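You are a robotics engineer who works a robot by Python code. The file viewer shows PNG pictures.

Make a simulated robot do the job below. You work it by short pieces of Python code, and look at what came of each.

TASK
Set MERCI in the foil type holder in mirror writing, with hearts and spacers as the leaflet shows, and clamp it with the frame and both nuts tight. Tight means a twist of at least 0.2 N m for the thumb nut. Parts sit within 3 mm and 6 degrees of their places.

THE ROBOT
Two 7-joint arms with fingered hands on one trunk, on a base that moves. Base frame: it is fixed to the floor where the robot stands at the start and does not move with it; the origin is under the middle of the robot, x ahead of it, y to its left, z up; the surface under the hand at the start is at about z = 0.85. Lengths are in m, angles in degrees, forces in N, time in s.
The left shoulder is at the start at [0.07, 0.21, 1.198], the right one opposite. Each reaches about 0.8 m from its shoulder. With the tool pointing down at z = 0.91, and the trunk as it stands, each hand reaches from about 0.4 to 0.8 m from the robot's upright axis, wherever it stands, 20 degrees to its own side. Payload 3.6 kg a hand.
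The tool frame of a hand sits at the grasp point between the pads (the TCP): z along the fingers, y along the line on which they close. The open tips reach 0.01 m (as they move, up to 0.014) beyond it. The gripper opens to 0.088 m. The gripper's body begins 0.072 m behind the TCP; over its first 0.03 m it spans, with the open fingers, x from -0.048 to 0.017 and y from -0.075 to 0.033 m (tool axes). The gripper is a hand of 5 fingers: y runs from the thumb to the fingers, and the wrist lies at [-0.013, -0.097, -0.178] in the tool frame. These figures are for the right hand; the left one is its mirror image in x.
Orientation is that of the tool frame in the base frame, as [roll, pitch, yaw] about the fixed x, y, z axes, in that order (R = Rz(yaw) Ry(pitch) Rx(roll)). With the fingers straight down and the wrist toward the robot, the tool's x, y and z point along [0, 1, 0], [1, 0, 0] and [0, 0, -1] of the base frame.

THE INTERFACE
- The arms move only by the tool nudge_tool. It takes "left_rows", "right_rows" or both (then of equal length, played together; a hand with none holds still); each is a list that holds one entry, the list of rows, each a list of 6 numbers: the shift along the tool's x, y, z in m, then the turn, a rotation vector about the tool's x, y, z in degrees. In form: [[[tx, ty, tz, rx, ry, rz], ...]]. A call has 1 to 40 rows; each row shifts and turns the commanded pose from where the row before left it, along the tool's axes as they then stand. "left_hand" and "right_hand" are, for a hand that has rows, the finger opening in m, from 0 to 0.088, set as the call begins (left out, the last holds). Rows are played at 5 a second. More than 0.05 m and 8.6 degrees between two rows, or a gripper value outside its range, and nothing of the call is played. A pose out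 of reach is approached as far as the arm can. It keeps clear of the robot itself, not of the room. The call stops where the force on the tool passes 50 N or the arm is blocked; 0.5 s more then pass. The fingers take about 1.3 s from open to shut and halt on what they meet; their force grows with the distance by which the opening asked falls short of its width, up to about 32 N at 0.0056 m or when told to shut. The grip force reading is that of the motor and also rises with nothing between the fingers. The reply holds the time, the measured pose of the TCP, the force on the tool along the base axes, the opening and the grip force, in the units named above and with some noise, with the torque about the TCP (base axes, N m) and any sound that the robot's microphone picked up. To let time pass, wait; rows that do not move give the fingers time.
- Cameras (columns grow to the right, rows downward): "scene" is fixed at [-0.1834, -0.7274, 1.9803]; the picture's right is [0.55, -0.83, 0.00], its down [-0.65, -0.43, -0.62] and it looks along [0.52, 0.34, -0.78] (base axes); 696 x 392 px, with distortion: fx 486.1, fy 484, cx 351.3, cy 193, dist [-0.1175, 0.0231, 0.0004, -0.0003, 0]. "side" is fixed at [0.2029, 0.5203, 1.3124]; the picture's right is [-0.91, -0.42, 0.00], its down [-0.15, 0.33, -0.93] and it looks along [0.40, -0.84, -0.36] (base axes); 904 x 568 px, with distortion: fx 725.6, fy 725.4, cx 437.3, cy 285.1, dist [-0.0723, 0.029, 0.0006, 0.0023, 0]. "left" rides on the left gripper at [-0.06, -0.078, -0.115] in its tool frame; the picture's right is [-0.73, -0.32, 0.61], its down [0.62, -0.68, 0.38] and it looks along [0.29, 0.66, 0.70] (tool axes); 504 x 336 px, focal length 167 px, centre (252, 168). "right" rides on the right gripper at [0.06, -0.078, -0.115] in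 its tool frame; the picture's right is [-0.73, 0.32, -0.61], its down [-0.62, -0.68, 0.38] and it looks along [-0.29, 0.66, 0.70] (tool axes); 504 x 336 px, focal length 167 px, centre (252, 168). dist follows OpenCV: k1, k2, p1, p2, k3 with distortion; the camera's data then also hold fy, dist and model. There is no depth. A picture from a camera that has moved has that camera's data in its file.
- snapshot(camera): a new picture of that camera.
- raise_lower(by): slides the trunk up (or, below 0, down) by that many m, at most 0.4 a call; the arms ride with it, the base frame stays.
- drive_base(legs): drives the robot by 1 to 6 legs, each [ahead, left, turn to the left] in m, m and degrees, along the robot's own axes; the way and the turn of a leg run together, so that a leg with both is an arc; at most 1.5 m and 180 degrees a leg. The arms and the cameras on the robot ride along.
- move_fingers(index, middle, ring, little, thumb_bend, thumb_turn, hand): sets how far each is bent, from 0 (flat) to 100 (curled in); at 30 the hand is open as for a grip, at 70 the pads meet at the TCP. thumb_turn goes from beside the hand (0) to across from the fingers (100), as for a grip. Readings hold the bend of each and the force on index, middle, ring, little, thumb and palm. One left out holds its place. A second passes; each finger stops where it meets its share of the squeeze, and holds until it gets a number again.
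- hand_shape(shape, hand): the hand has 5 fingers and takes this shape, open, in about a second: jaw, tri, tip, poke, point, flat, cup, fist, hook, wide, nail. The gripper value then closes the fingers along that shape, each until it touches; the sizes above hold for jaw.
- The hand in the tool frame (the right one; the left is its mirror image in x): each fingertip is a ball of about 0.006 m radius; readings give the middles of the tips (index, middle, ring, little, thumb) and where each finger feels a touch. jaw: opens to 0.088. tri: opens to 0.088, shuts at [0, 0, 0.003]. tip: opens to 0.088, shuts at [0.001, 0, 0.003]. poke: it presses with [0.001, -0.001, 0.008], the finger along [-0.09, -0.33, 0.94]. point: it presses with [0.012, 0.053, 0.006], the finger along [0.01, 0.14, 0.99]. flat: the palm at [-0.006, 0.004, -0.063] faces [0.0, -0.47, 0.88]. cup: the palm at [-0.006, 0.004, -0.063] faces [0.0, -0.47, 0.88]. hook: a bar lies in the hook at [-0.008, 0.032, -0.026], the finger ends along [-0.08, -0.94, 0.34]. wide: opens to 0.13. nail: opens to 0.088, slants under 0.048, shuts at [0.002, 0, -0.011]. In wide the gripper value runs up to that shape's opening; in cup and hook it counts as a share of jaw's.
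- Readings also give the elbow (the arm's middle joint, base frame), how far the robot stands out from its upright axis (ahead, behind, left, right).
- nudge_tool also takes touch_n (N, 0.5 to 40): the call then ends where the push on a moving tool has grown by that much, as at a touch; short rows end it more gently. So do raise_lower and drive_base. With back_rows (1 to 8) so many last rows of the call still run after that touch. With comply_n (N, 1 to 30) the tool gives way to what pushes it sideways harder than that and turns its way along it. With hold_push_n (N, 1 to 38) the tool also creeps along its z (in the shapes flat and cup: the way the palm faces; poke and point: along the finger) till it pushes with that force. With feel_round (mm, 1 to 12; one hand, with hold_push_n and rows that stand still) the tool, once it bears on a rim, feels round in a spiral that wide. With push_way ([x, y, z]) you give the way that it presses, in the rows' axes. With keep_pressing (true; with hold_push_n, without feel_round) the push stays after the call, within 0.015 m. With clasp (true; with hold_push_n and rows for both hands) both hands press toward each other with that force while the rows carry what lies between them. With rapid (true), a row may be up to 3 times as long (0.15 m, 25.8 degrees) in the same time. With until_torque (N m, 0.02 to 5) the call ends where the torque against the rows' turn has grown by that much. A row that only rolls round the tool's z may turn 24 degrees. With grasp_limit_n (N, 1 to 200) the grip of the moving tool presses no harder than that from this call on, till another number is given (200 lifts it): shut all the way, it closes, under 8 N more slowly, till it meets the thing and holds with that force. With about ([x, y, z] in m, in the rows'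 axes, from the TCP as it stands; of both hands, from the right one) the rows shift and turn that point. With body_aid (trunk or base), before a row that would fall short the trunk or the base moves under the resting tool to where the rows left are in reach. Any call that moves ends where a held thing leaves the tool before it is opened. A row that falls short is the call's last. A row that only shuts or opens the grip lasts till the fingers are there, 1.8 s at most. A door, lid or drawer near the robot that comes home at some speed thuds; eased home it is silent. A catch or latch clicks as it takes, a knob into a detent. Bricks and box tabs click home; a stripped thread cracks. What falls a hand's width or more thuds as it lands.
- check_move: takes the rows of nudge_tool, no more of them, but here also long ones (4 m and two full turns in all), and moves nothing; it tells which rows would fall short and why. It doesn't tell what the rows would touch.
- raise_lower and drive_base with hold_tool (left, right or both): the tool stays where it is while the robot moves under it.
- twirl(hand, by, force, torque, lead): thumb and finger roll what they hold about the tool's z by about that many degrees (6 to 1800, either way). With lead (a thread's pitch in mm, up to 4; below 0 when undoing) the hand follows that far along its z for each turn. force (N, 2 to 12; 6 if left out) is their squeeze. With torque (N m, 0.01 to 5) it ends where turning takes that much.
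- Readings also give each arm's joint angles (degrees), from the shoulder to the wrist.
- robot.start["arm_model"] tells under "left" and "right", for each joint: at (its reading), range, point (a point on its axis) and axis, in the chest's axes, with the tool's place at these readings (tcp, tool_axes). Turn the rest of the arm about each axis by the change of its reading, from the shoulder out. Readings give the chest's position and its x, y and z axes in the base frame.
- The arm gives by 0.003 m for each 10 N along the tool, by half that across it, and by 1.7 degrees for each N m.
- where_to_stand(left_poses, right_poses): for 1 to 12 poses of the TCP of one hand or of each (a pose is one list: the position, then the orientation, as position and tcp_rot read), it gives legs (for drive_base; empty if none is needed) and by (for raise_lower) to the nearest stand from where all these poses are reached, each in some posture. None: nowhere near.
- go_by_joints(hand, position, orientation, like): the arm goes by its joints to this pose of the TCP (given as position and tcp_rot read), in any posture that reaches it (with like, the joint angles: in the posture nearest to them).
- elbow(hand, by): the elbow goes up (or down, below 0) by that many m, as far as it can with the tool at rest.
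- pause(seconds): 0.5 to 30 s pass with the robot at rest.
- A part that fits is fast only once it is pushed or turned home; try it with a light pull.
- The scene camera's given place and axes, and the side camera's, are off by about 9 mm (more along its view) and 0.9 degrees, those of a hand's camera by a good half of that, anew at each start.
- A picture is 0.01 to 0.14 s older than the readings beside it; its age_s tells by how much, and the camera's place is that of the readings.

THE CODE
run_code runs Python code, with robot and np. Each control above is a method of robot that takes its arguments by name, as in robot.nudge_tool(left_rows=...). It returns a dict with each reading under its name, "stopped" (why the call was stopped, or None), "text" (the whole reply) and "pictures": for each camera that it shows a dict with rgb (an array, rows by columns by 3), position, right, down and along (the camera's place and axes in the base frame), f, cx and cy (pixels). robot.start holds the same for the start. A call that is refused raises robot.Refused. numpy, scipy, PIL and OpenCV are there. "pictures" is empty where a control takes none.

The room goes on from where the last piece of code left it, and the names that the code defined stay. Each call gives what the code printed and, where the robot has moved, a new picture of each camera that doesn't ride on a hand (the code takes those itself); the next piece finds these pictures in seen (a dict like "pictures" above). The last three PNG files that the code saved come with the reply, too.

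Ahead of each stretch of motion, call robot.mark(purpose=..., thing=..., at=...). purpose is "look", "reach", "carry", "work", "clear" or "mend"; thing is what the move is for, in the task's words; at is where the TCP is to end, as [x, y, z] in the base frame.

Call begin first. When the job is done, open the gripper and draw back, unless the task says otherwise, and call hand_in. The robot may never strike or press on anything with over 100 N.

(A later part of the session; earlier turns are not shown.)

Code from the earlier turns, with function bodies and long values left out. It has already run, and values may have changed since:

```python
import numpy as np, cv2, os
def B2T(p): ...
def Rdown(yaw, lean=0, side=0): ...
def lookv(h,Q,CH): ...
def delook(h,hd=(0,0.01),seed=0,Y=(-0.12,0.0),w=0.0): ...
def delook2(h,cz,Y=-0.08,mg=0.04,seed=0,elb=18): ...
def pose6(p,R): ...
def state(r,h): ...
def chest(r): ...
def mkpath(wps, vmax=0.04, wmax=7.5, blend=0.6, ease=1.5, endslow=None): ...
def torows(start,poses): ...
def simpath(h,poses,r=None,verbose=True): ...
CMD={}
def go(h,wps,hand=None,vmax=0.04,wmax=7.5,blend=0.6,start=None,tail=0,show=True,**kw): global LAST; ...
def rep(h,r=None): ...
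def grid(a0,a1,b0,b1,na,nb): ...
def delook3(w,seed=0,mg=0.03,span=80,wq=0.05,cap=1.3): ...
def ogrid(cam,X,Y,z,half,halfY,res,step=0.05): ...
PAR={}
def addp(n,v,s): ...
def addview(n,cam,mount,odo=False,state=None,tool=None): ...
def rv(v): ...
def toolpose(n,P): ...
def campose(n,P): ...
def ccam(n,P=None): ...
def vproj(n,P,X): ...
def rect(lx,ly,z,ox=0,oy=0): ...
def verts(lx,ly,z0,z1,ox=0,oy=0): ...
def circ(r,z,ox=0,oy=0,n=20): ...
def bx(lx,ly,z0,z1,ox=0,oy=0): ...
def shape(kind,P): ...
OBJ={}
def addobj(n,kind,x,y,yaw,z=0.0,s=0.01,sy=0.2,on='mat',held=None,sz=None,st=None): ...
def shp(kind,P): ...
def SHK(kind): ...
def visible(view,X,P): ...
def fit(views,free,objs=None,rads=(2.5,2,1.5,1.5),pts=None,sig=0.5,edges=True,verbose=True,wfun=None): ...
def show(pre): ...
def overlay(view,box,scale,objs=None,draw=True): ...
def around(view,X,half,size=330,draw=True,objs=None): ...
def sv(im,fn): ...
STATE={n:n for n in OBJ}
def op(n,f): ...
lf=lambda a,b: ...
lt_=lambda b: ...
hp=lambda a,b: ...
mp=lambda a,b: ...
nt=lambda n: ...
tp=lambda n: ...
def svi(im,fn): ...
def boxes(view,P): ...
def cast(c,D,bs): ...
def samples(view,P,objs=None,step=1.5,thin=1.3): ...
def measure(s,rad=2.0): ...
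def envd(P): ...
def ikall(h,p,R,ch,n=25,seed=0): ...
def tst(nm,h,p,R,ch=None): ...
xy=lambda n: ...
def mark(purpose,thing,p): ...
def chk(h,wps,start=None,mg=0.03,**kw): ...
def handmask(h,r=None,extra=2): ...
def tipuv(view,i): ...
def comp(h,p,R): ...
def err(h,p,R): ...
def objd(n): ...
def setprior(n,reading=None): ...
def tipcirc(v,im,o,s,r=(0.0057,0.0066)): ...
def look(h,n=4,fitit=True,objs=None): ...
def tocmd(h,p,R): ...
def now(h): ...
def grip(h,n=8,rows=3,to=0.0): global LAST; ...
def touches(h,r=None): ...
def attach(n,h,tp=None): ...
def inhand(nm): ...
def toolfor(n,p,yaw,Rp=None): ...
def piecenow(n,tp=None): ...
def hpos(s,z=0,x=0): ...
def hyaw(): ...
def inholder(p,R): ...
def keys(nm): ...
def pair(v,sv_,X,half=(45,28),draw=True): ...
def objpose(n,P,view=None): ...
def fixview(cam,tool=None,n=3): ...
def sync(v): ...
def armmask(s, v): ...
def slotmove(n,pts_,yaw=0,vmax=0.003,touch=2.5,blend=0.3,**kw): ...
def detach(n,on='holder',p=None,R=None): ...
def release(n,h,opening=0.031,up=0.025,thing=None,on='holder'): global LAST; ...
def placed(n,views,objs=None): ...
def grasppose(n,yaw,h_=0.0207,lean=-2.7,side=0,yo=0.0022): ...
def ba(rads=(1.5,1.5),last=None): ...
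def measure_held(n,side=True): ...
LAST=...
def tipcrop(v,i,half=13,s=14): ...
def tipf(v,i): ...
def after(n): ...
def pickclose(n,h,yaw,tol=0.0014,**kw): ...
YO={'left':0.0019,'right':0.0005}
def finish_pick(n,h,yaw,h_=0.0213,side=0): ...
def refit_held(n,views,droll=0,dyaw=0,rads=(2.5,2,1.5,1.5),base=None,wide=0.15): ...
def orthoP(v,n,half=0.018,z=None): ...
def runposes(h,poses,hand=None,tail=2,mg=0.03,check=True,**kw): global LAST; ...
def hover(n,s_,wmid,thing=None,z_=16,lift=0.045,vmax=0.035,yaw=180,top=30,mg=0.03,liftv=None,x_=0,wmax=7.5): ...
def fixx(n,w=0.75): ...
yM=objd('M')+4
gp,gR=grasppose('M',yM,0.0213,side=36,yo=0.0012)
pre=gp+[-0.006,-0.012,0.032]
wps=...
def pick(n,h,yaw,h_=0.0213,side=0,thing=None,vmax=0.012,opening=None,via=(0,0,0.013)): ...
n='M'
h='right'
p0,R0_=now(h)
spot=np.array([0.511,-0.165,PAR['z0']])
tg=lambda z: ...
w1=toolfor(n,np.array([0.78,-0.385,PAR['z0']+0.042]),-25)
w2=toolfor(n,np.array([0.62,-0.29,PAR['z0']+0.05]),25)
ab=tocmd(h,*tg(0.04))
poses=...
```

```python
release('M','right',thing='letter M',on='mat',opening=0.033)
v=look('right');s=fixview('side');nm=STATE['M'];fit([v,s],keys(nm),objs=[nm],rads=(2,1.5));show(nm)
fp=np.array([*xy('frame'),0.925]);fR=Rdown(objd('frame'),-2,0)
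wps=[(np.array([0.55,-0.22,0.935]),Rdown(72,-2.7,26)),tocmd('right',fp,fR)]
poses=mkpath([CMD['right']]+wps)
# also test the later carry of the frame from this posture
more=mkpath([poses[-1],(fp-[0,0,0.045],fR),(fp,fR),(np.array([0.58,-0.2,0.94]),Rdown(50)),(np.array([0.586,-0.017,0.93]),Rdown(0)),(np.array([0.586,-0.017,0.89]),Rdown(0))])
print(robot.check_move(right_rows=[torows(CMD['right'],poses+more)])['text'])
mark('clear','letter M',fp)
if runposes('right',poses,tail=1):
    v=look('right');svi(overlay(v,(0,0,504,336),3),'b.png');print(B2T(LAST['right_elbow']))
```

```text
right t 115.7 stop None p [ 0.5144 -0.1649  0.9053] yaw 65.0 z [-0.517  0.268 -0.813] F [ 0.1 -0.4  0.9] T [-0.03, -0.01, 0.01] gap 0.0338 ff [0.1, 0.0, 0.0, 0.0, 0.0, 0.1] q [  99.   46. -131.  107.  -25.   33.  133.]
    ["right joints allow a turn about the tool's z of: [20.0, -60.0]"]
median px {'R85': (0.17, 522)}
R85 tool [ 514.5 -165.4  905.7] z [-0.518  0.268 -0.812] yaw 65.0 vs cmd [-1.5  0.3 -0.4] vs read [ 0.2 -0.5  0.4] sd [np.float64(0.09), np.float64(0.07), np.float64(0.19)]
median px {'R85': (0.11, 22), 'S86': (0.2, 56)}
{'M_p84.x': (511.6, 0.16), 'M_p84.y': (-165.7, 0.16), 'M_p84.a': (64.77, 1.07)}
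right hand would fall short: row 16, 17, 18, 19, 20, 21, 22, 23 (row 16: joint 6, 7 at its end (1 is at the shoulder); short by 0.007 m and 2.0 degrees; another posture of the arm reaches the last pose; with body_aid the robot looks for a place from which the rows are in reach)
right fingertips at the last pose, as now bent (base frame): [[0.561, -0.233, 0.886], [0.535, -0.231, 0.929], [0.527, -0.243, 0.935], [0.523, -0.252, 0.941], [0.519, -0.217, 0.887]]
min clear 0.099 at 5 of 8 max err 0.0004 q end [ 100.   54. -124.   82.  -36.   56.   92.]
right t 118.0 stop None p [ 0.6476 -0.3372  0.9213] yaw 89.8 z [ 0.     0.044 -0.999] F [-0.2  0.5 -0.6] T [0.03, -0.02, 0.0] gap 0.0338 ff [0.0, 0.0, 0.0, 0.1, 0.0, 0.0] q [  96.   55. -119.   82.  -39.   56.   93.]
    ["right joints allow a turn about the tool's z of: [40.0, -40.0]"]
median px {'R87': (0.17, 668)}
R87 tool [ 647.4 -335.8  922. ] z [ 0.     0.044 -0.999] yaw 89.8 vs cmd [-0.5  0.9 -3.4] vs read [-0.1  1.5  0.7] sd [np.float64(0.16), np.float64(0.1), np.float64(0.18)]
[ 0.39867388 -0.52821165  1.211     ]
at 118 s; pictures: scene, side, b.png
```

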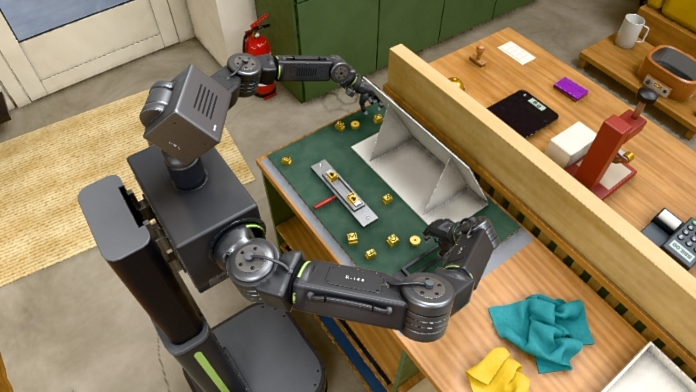

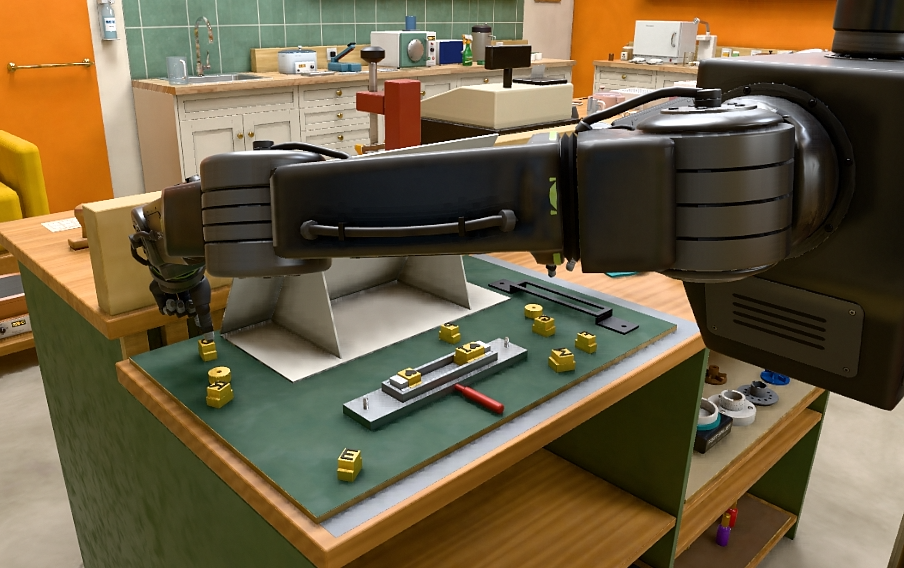

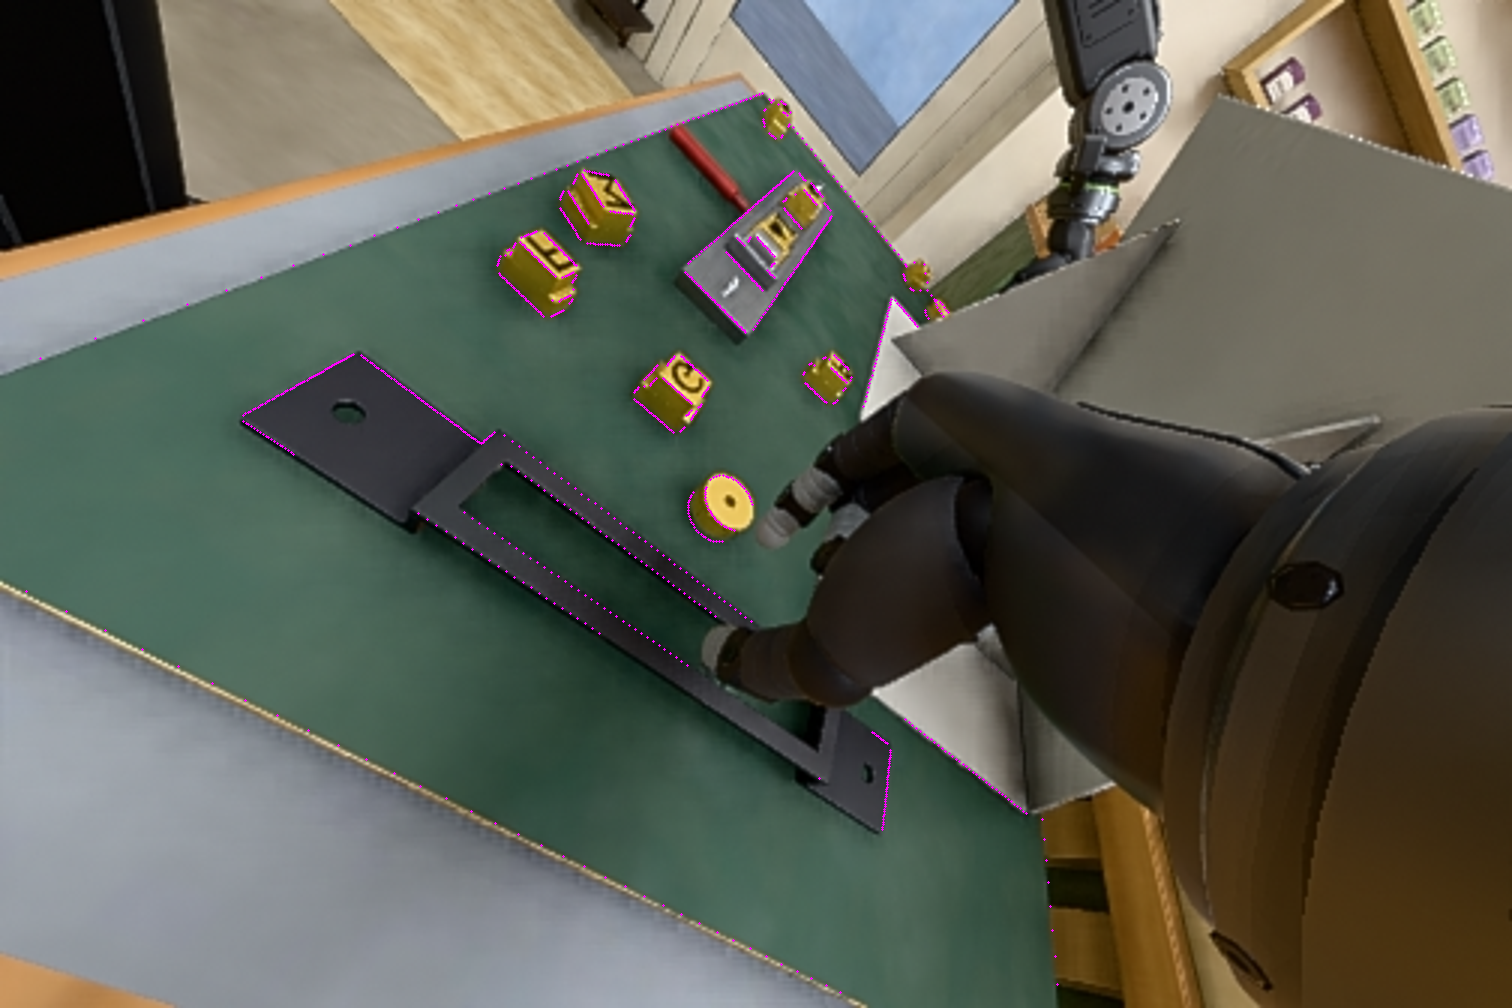

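```python
v=look('left');ba();show(('C.','w.','m.left'))
ok=pickclose('C','left',objd('C')-180,h_=0.0213,side=-10,thing='letter C',tol=0.0019,via=(-0.002,0.001,0.014))
```

```text
median px {'L88': (0.16, 218)}
L88 tool [840.  174.4 911. ] z [-0.    -0.18  -0.984] yaw -13.0 vs cmd [-0.1 -0.3 -3.4] vs read [ 1.3  1.2 -1.3] sd [np.float64(0.12), np.float64(0.1), np.float64(0.21)]
{'m.left.0': (-0.7, 0.28), 'm.left.1': (-3.3, 0.26), 'm.left.2': (-6.3, 0.37), 'm.left.3': (-0.03, 0.04), 'm.left.4': (-0.08, 0.04), 'm.left.5': (0.06, 0.03), 'w.sp': (12.3, 0.09), 'w.heart': (20.0, 0.11), 'w.M': (23.8, 0.2), 'w.E': (17.1, 0.26), 'w.R': (19.5, 0.22), 'w.C': (18.0, 0.18), 'w.I': (11.9, 0.07), 'w.P': (16.1, 0.09), 'w.G': (21.0, 0.08), 'w.F': (14.9, 0.05), 'C.x': (857.8, 0.36), 'C.y': (164.9, 0.31), 'C.a': (167.21, 0.82)}
min clear 0.024 at 2 of 5 max err 0.0005 q end [ 77.  26. -97.  33. 113. -36. -14.]
left t 120.4 stop None p [0.8592 0.1662 0.884 ] yaw -12.1 z [ 0.008 -0.18  -0.984] F [ 1.2  0.9 -0.2] T [0.04, 0.0, 0.02] gap 0.0349 ff [0.1, 0.0, 0.0, 0.1, 0.0, 0.0] q [ 77.  27. -96.  35. 112. -35. -12.]
    ["left joints allow a turn about the tool's z of: [0.0, 0.0]"]
median px {'L89': (0.17, 237)}
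L89 tool [858.8 166.6 882.3] z [ 0.009 -0.181 -0.984] yaw -12.2 vs cmd [-1.   1.  -3.1] vs read [-0.4  0.4 -1.7] sd [np.float64(0.09), np.float64(0.08), np.float64(0.16)]
   grasp error mm (tool axes) [ 1.2 -1.1 -0.6] world [-0.8  1.5  0.3]
left t 122.4 stop None p [0.8592 0.1657 0.884 ] yaw -12.2 z [ 0.008 -0.18  -0.984] F [ 0.3  0.4 -0.2] T [-0.01, -0.01, 0.03] gap 0.0168 ff [7.8, 0.0, 0.1, 0.0, 7.7, 0.0] q [ 77.  27. -96.  35. 112. -35. -12.]
    ["left joints allow a turn about the tool's z of: [0.0, 0.0]"]
   tips [0.0003, 0.0133, 0.0028] [-0.0001, -0.014, 0.0023] grip 8.8 mean [-0.05, 0.0, 0.18]
   touch mid in piece frame mm [-1.5 -1.5 18.7] span 21.0
{'C_h90.x': (-0.2, 0.0), 'C_h90.y': (1.9, 0.0), 'C_h90.a': (179.91, 0.0), 'C_h90.z': (-21.6, 0.0), 'C_h90.rx': (-10.04, 0.0), 'C_h90.ry': (-2.76, 0.0)}
median px {'L91': (0.11, 170)}
L91 tool [858.8 166.1 882.5] z [ 0.009 -0.181 -0.983] yaw -12.2 vs cmd [-1.   0.5 -2.8] vs read [-0.3  0.4 -1.5] sd [np.float64(0.1), np.float64(0.09), np.float64(0.18)]
at 122 s; pictures: scene, side, g.png
```

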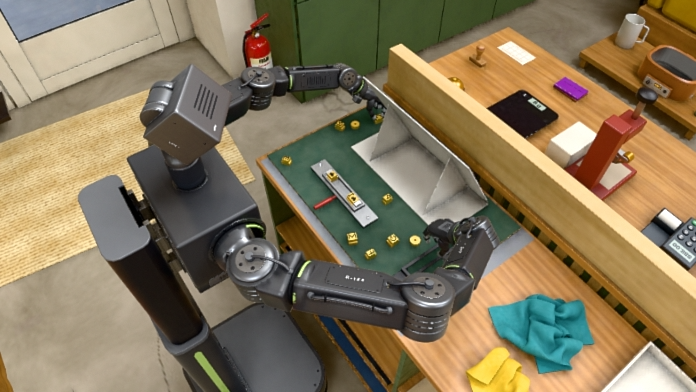

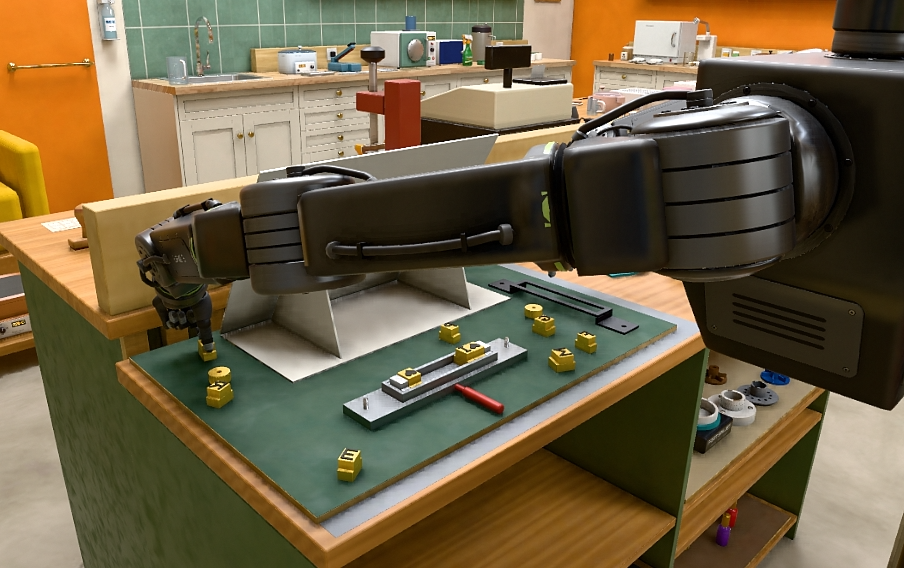

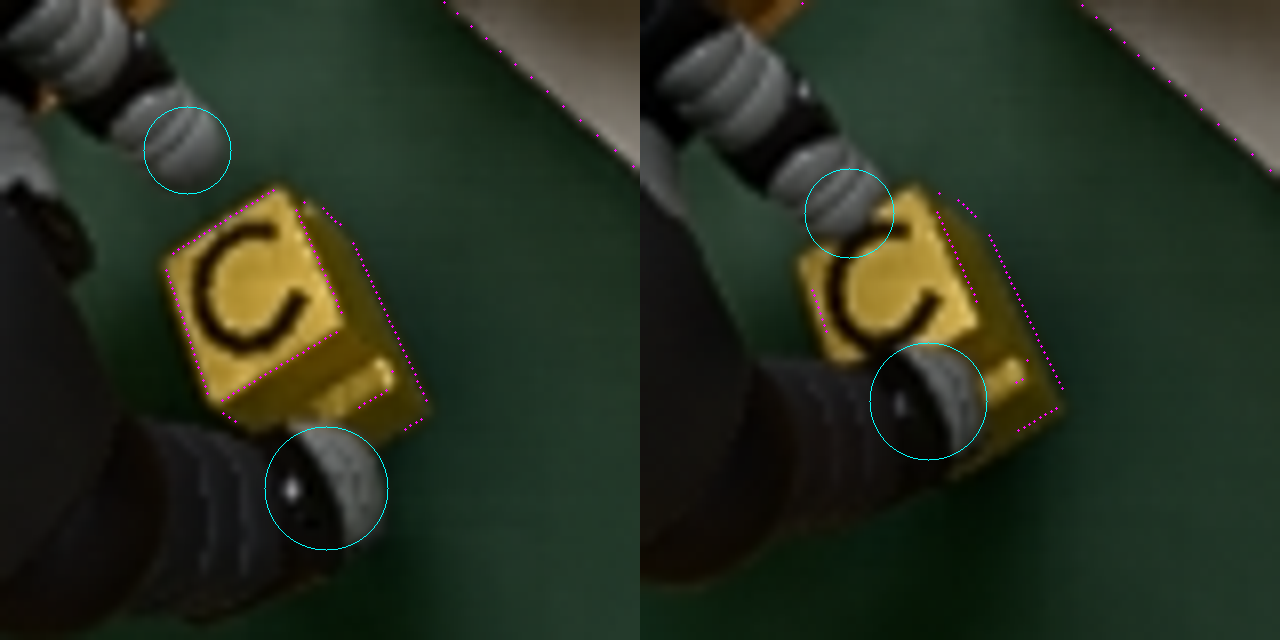

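```python
R_=now('left')[1]
vs=hover('C',-19.5,[(np.array([0.73,0.175,0.93]),R_),(np.array([0.63,0.085,0.935]),Rdown(-4,-2.7,-10))],thing='letter C',liftv=[[-0.002,0.002,0.02],[-0.04,0.01,0.04]],mg=0.018)
if vs: fixx('C')
```

```text
min clear 0.025 at 0 of 17 max err 0.0003 q end [  85.   35. -110.  125.   31.  -72.  109.]
left t 127.4 stop None p [ 0.5834 -0.0364  0.9114] yaw -0.6 z [ 0.042 -0.173 -0.984] F [-1.   0.8 -1.5] T [0.01, 0.03, -0.01] gap 0.0171 ff [7.6, 0.0, 0.0, 0.0, 7.5, 0.0] q [  85.   37. -109.  127.   31.  -72.  108.]
    ["left joints allow a turn about the tool's z of: [360.0, -110.0]"]
   touch [array([-0.0008,  0.0112,  0.0039]), None, None, None, array([ 0.0002, -0.01  ,  0.0033])] mean F [-0.05, 0.08, -0.79]
median px {'L92': (0.18, 919)}
L92 tool [584.5 -35.4 911.4] z [ 0.045 -0.174 -0.984] yaw -0.5 vs cmd [-2.   0.2 -1.9] vs read [ 1.2  1.  -0. ] sd [np.float64(0.08), np.float64(0.09), np.float64(0.13)]
before x -1.0 s -19.8 z 16.9 yaw 179.6 up [ 0.1 -0.1]
median px {'L92': (0.14, 32), 'S93': (0.12, 15)}
{'C_h90.x': (-1.9, 0.49), 'C_h90.y': (3.6, 0.19), 'C_h90.a': (-180.24, 0.96), 'C_h90.z': (-22.4, 0.21), 'C_h90.rx': (-10.96, 0.57), 'C_h90.ry': (-3.33, 1.59)}
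    x -2.6 s -18.3 z 15.7 yaw 179.4 up [ 0.6 -1. ]
touch mid [-1.4  0.2 19.3] -> x -1.6 s -18.3 z 15.7 yaw 179.4 up [ 0.6 -1. ]
at 127 s; pictures: scene, side, a.png
```

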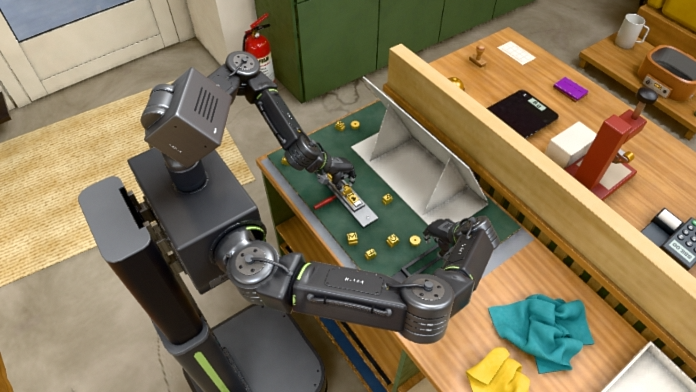

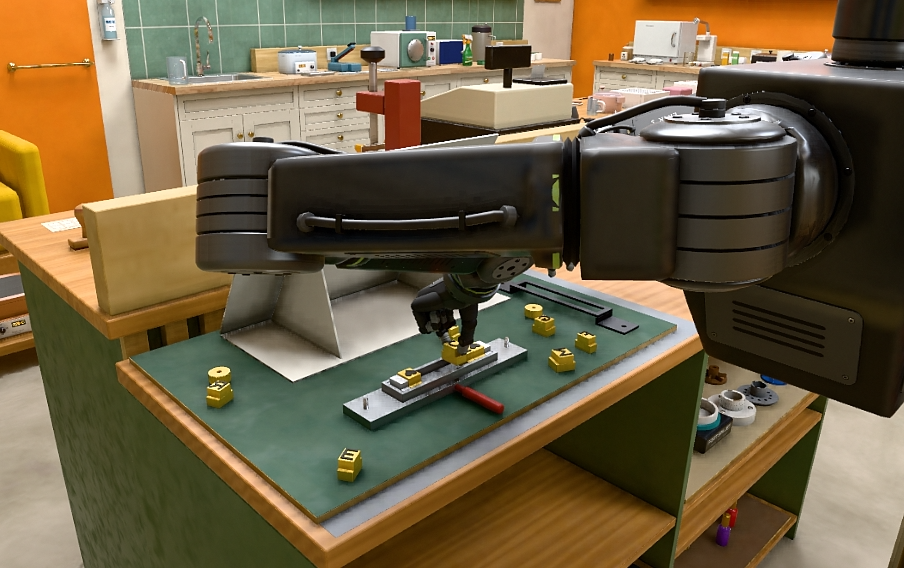

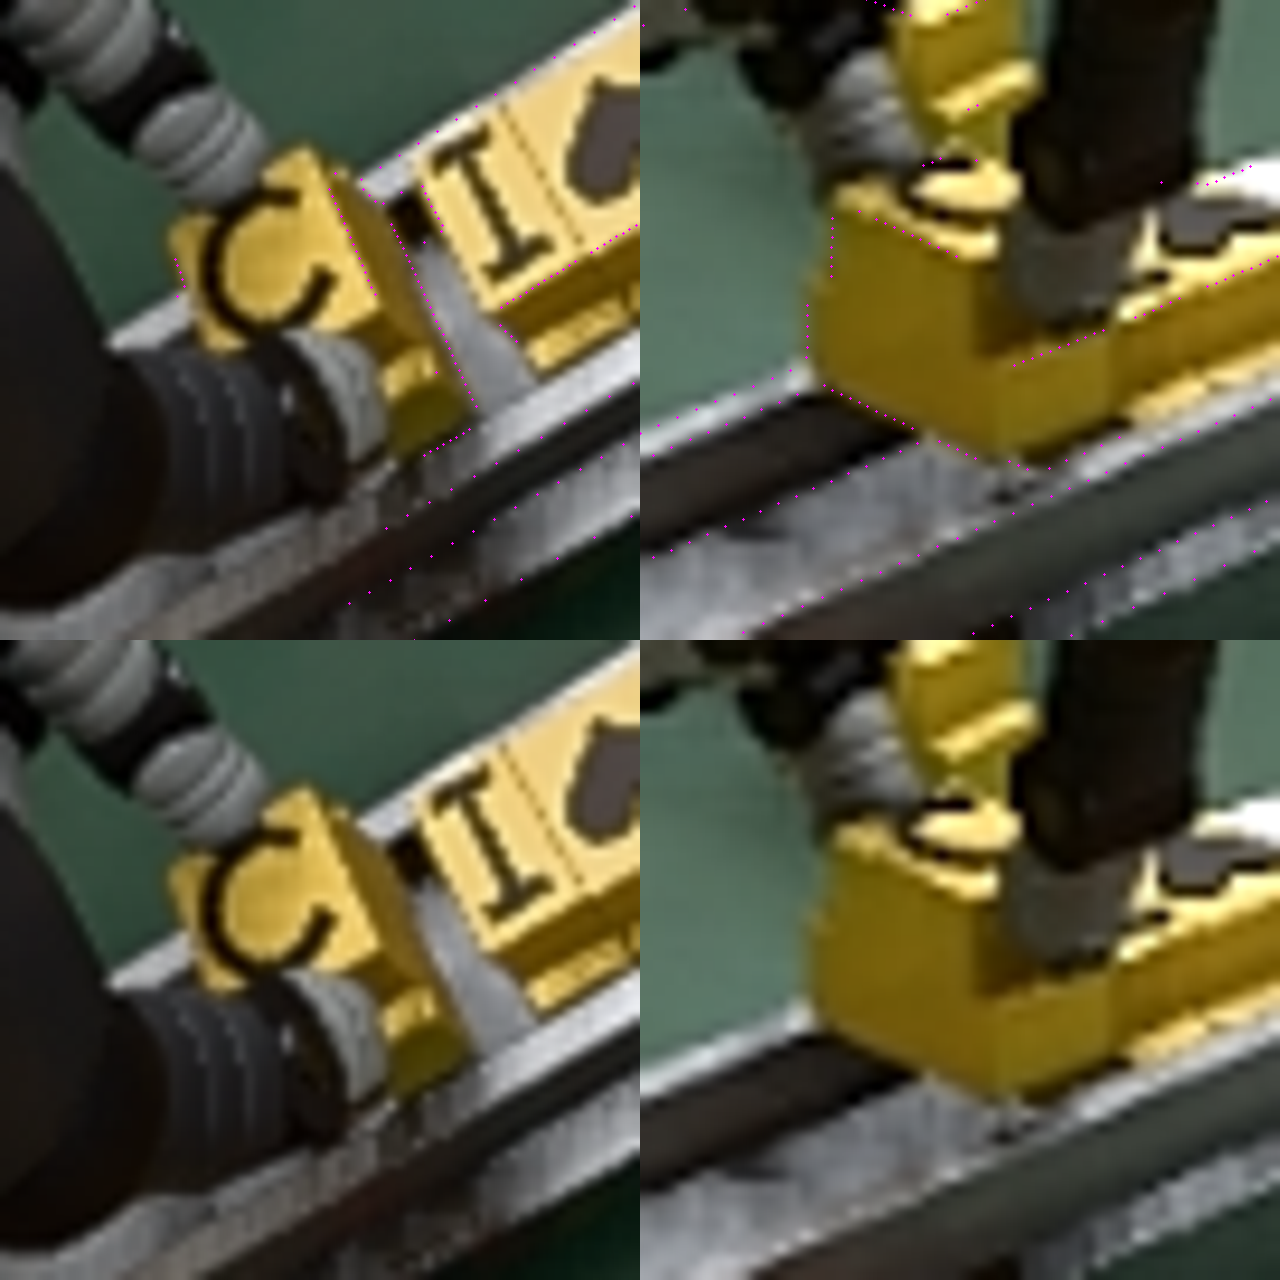

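```python
mark('carry','letter C',toolfor('C',hpos(-0.025),hyaw()+180)[0])
r=slotmove('C',[(0.0,-19,14.5),(0.0,-19.5,8),(0.0,-21.5,3.5),(0.0,-26.0,2.5),(0.0,-26.0,0.8)],yaw=180,vmax=0.0025,touch=3.5,tail=2)
print(LAST.get('left_mean force'));vs=after('C')
```

```text
left t 129.1 stop stopped in row 6 (left hand): the force on the tool changed by as much as was asked; the commanded pose now lies on the row's line, as far along as the tool got p [ 0.5869 -0.0355  0.9048] yaw 0.4 z [ 0.053 -0.189 -0.981] F [-1.2 -0.  -0.7] T [0.01, 0.01, -0.01] gap 0.0176 ff [7.2, 0.0, 0.1, 0.0, 8.0, 0.0] q [  84.   37. -109.  126.   29.  -72.  109.]
    ["left joints allow a turn about the tool's z of: [360.0, -80.0]", "stopped in row 6 (left hand): the force on the tool changed by as much as was asked; the commanded pose now lies on the row's line, as far along as the tool got"]
   touch [array([0.0007, 0.0096, 0.0038]), None, None, None, array([ 0.0004, -0.0107,  0.0032])]
None
median px {'L94': (0.17, 916)}
L94 tool [587.1 -36.  905.2] z [ 0.057 -0.192 -0.98 ] yaw 0.4 vs cmd [ 0.1 -0.5  0.4] vs read [ 0.1 -0.5  0.4] sd [np.float64(0.08), np.float64(0.09), np.float64(0.12)]
x 1.2 s -19.4 z 9.6 yaw -179.7 up [0.  0.1]
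at 129 s; pictures: scene, side, a.png
```

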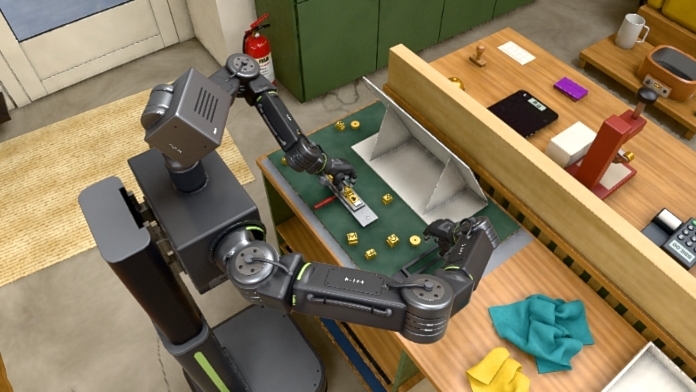

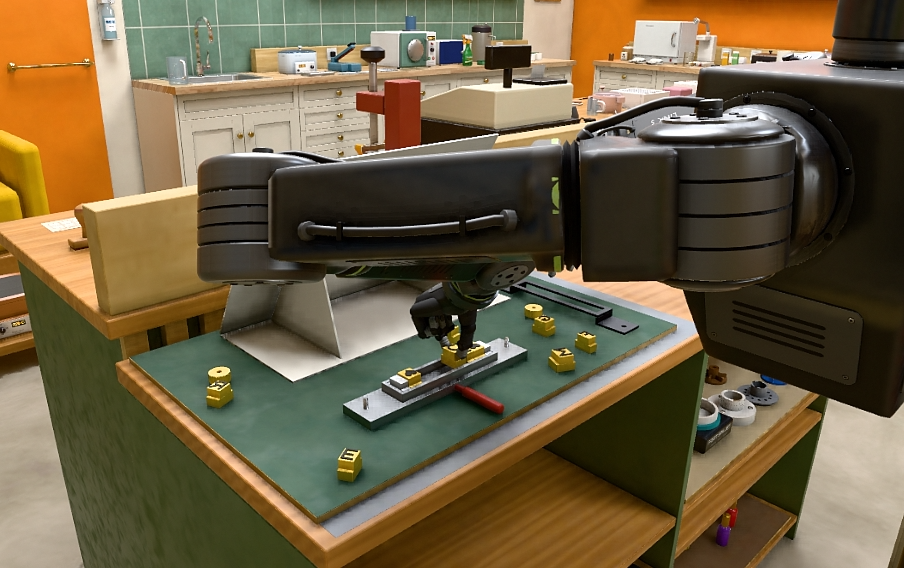

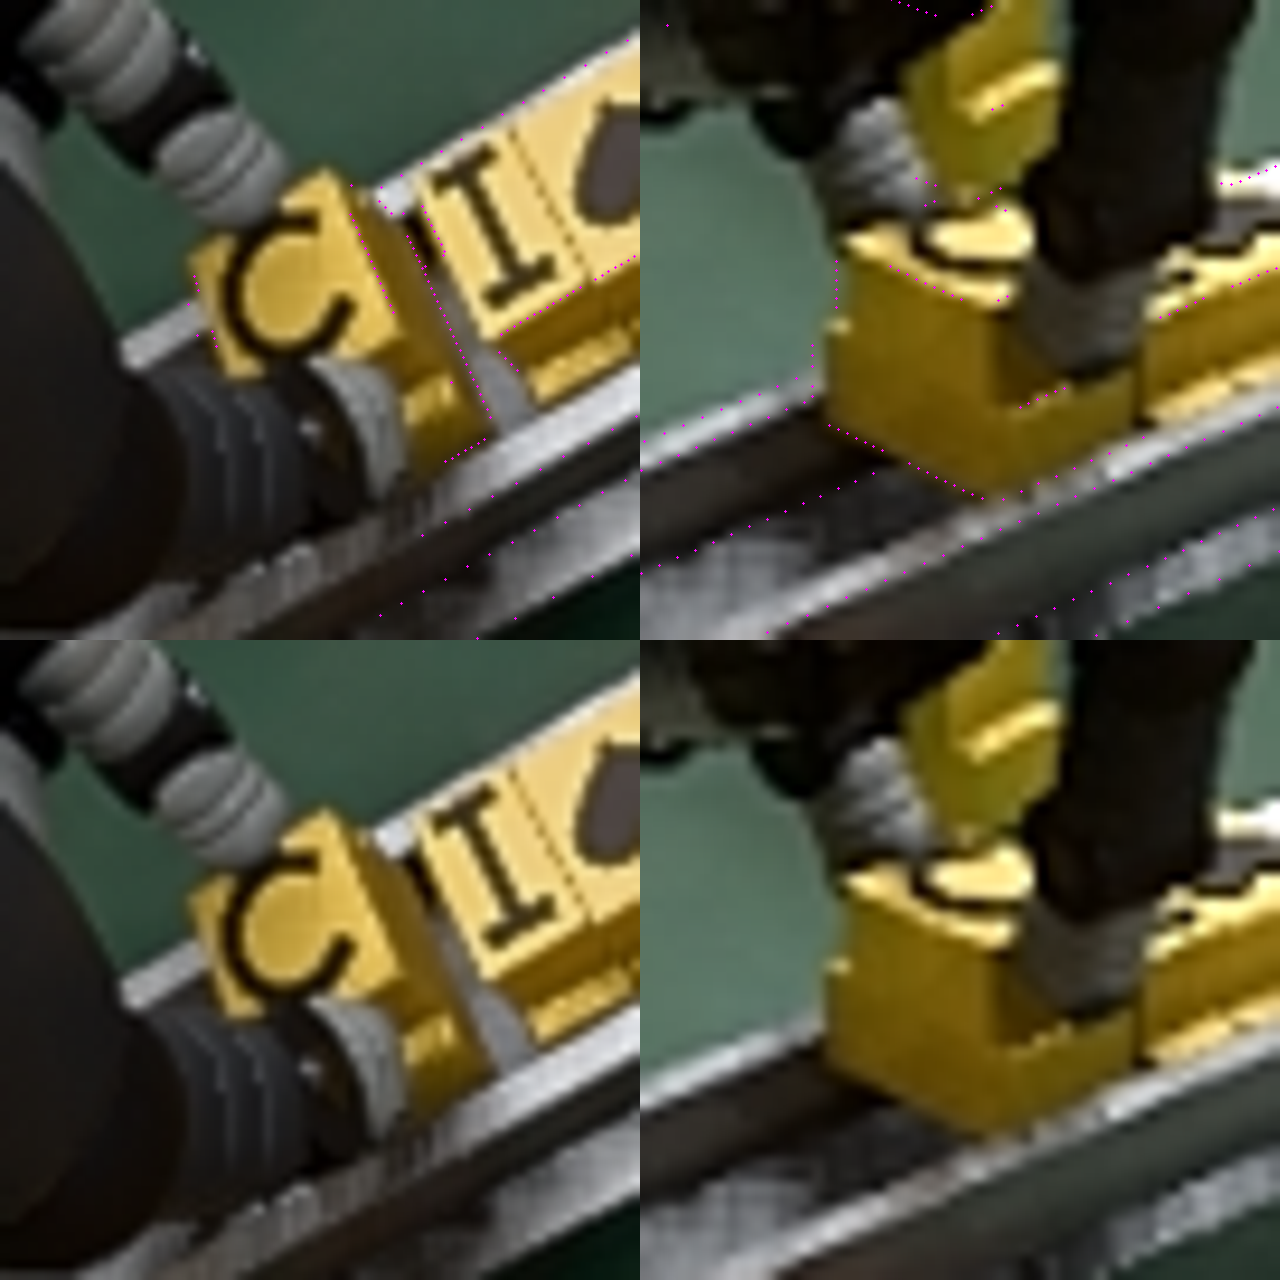

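```python
r=slotmove('C',[(0.3,-19.8,7.5),(0.3,-21.5,3.5),(0.3,-26.0,2.5),(0.3,-26.0,0.8)],yaw=180,vmax=0.0025,touch=4,tail=2)
print(LAST.get('left_mean force'));vs=after('C')
```

```text
left t 131.1 stop None p [ 0.5855 -0.0432  0.8975] yaw 0.4 z [ 0.057 -0.182 -0.982] F [-1.   3.5 -0.1] T [0.02, 0.04, 0.0] gap 0.0176 ff [7.1, 0.0, 0.1, 0.0, 8.3, 0.0] q [  82.   35. -109.  125.   28.  -73.  110.]
    ["left joints allow a turn about the tool's z of: [360.0, -70.0]"]
   touch [array([0.0002, 0.0097, 0.0033]), None, None, None, array([ 0.0007, -0.0112,  0.0026])]
[-0.1, 2.48, -0.03]
median px {'L96': (0.17, 853)}
L96 tool [586.6 -42.1 896.4] z [ 0.061 -0.185 -0.981] yaw 0.4 vs cmd [0.7 0.1 0.4] vs read [ 1.2  1.1 -1.1] sd [np.float64(0.07), np.float64(0.09), np.float64(0.1)]
x 0.9 s -25.3 z 0.8 yaw -179.7 up [-0.2 -0.3]
at 131 s; pictures: scene, side, a.png
```

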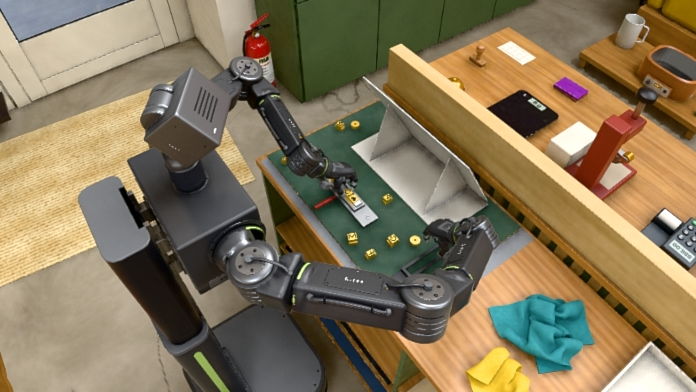

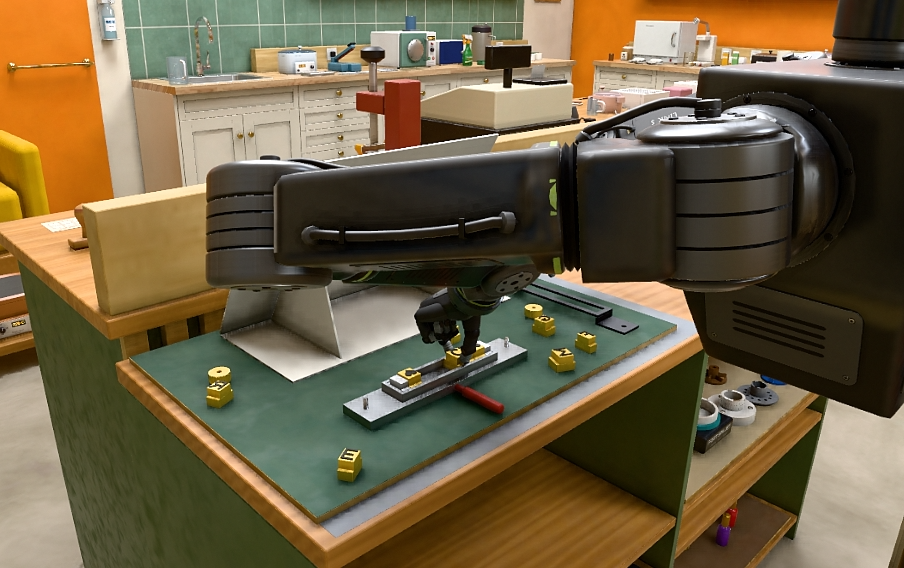

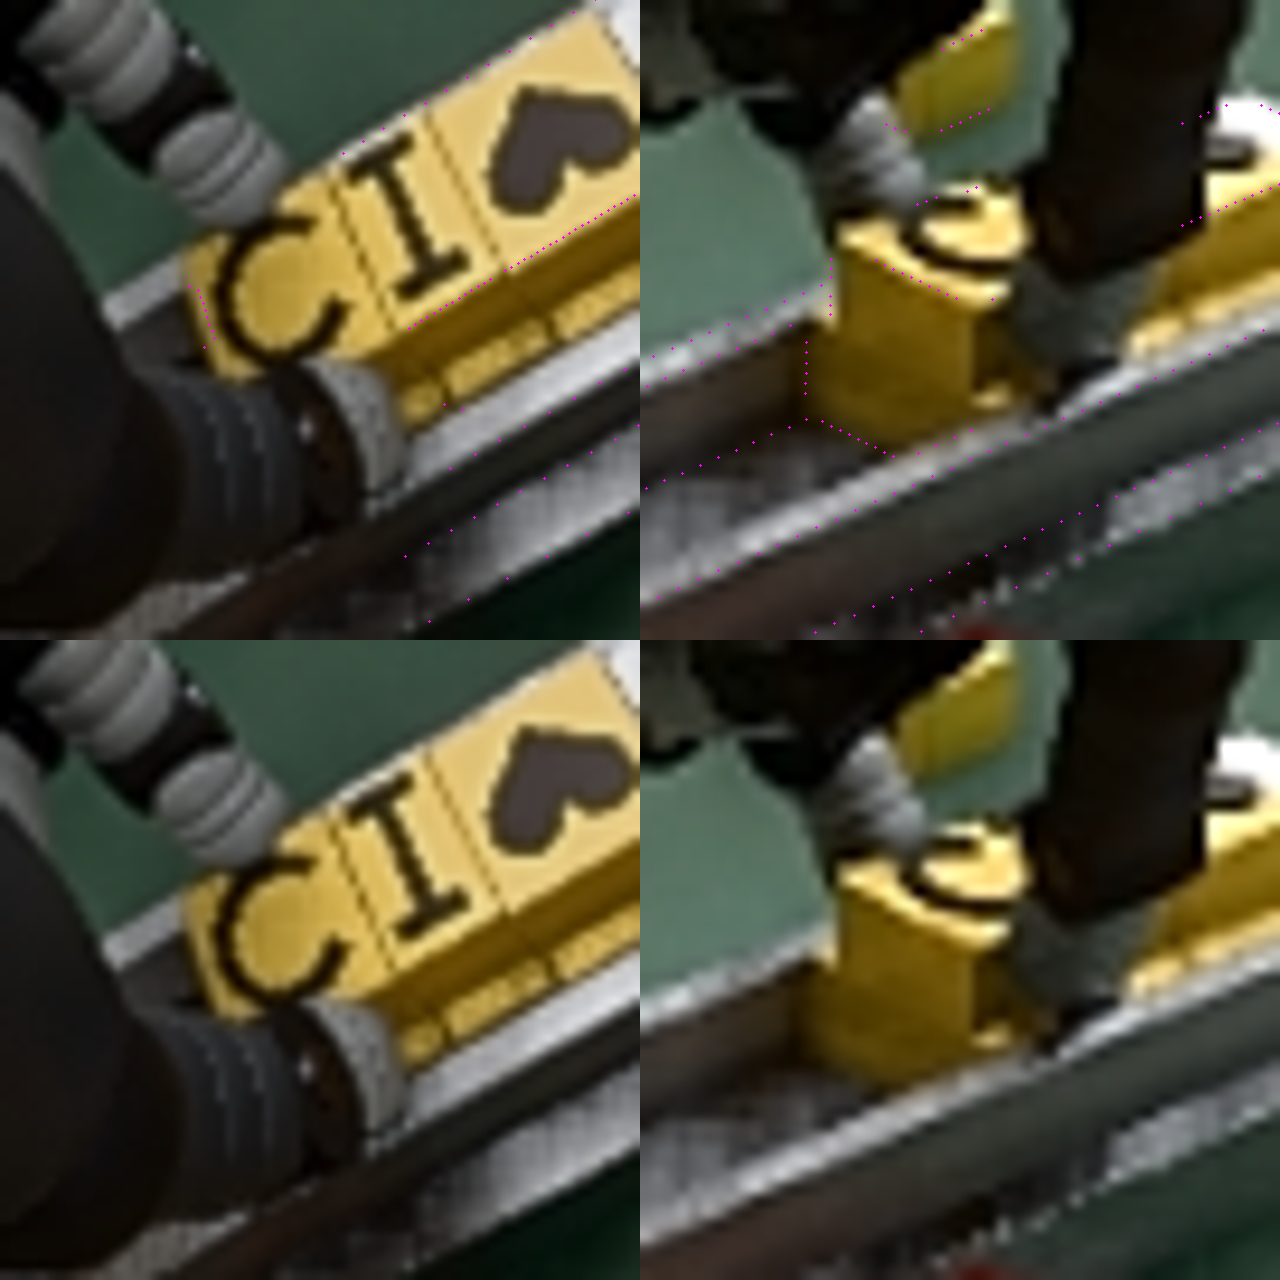

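```python
release('C','left',thing='letter C')
v=look('left');s=fixview('side');placed('C',[v,s],['I','heart2','sp2'])
X=hpos(-0.04,0.015);svi(np.vstack([pair(v,s,X,half=(50,36)),pair(v,s,X,half=(50,36),draw=False)]),'a.png')
def trial(name,wps):
    poses=mkpath([CMD['left']]+wps,0.048,8.4,0.5);print(name,len(poses));qs,cl,er=simpath('left',poses)
    rows=torows(CMD['left'],poses)
    if len(rows)>40:
        poses=poses[1::2]+[poses[-1]];rows=torows(CMD['left'],poses)
    print('   ',robot.check_move(left_rows=[rows])['text'].split('\n')[0])
for sd_ in(-20,-30):
    gp,gR=grasppose('R',objd('R')+180,0.0213,side=sd_,yo=0.0015)
    trial('B%d'%sd_,[(np.array([0.64,0.1,0.94]),Rdown(50,-2.7,sd_)),(gp+[-0.005,0,0.032],gR),(gp,gR),(gp+[-0.005,0,0.04],gR),(np.array([0.64,0.1,0.94]),Rdown(50,-2.7,sd_)),(np.array([0.586,-0.02,0.925]),Rdown(0,-2.7,sd_)),(np.array([0.586,-0.02,0.896]),Rdown(0,-2.7,sd_))])
    tst('  B pick','left',gp,gR,chest(LAST));tst('  B pre','left',gp+[-0.005,0,0.032],gR,chest(LAST))
for sd_ in(20,30):
    gp,gR=grasppose('R',objd('R'),0.0213,side=sd_,yo=0.0015)
    trial('A%d'%sd_,[(gp+[-0.005,0,0.032],gR),(gp,gR),(gp+[-0.005,0,0.04],gR),(np.array([0.62,0.1,0.94]),Rdown(-125,-2.7,sd_)),(np.array([0.586,-0.02,0.925]),Rdown(-179,-2.7,sd_)),(np.array([0.586,-0.02,0.896]),Rdown(-179.5,-2.7,sd_))])
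```

```text
left t 133.3 stop None p [ 0.5857 -0.0429  0.9225] yaw 0.4 z [ 0.057 -0.182 -0.982] F [-0.   0.4 -0.2] T [0.03, 0.03, 0.0] gap 0.0308 ff [0.0, 0.0, 0.0, 0.1, 0.1, 0.1] q [  85.   36. -107.  127.   31.  -74.  108.]
    ["left joints allow a turn about the tool's z of: [80.0, -110.0]"]
median px {'L99': (0.16, 982)}
L99 tool [586.  -42.3 921.5] z [ 0.061 -0.185 -0.981] yaw 0.4 vs cmd [ 0.  -0.2  0.4] vs read [ 0.3  0.5 -1. ] sd [np.float64(0.08), np.float64(0.1), np.float64(0.13)]
median px {'L99': (0.06, 31), 'S100': (0.24, 50)}
C x 1.0 s -24.9 z 0.0 yaw -179.3 up [0. 0.] sd 0.32
I x 0.8 s -40.3 z 0.0 yaw -0.3 up [0. 0.] sd 2.0
heart2 x 0.3 s -55.7 z 0.0 yaw -179.8 up [0. 0.] sd 1.47
sp2 x 0.2 s -71.9 z 0.0 yaw -0.6 up [0. 0.] sd 0.37
B-20 31
min clear -0.006 at 15 of 31 max err 0.0005 q end [ 112.   23. -147.  127.   14.  -49.  153.]
    every row is in reach
  B pick left ('margin 1 clear 0.003', array([  99.,   15., -145.,   66.,   92.,  -80.,  170.]), array([0.5 , 0.19, 1.22]))
  B pre left none
B-30 32
min clear -0.009 at 15 of 32 max err 0.0302 q end [ 103.   36. -141.  126.    4.  -45.  151.]
    left hand would fall short: row 10, 11, 12, 13, 14, 15 (row 10: joint 6, 7 at its end (1 is at the shoulder); short by 0.016 m and 8.0 degrees; another posture of the arm reaches the last pose; with body_aid the robot looks for a place from which the rows are in reach)
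  B pick left none
  B pre left none
A20 26
min clear 0.017 at 23 of 26 max err 0.0005 q end [  92.   20. -121.   73.  144.  -81. -150.]
    every row is in reach
A30 26
min clear 0.026 at 23 of 26 max err 0.0005 q end [  94.   22. -126.   74.  -26.   77.   17.]
    every row is in reach
at 133 s; pictures: scene, side, a.png
```

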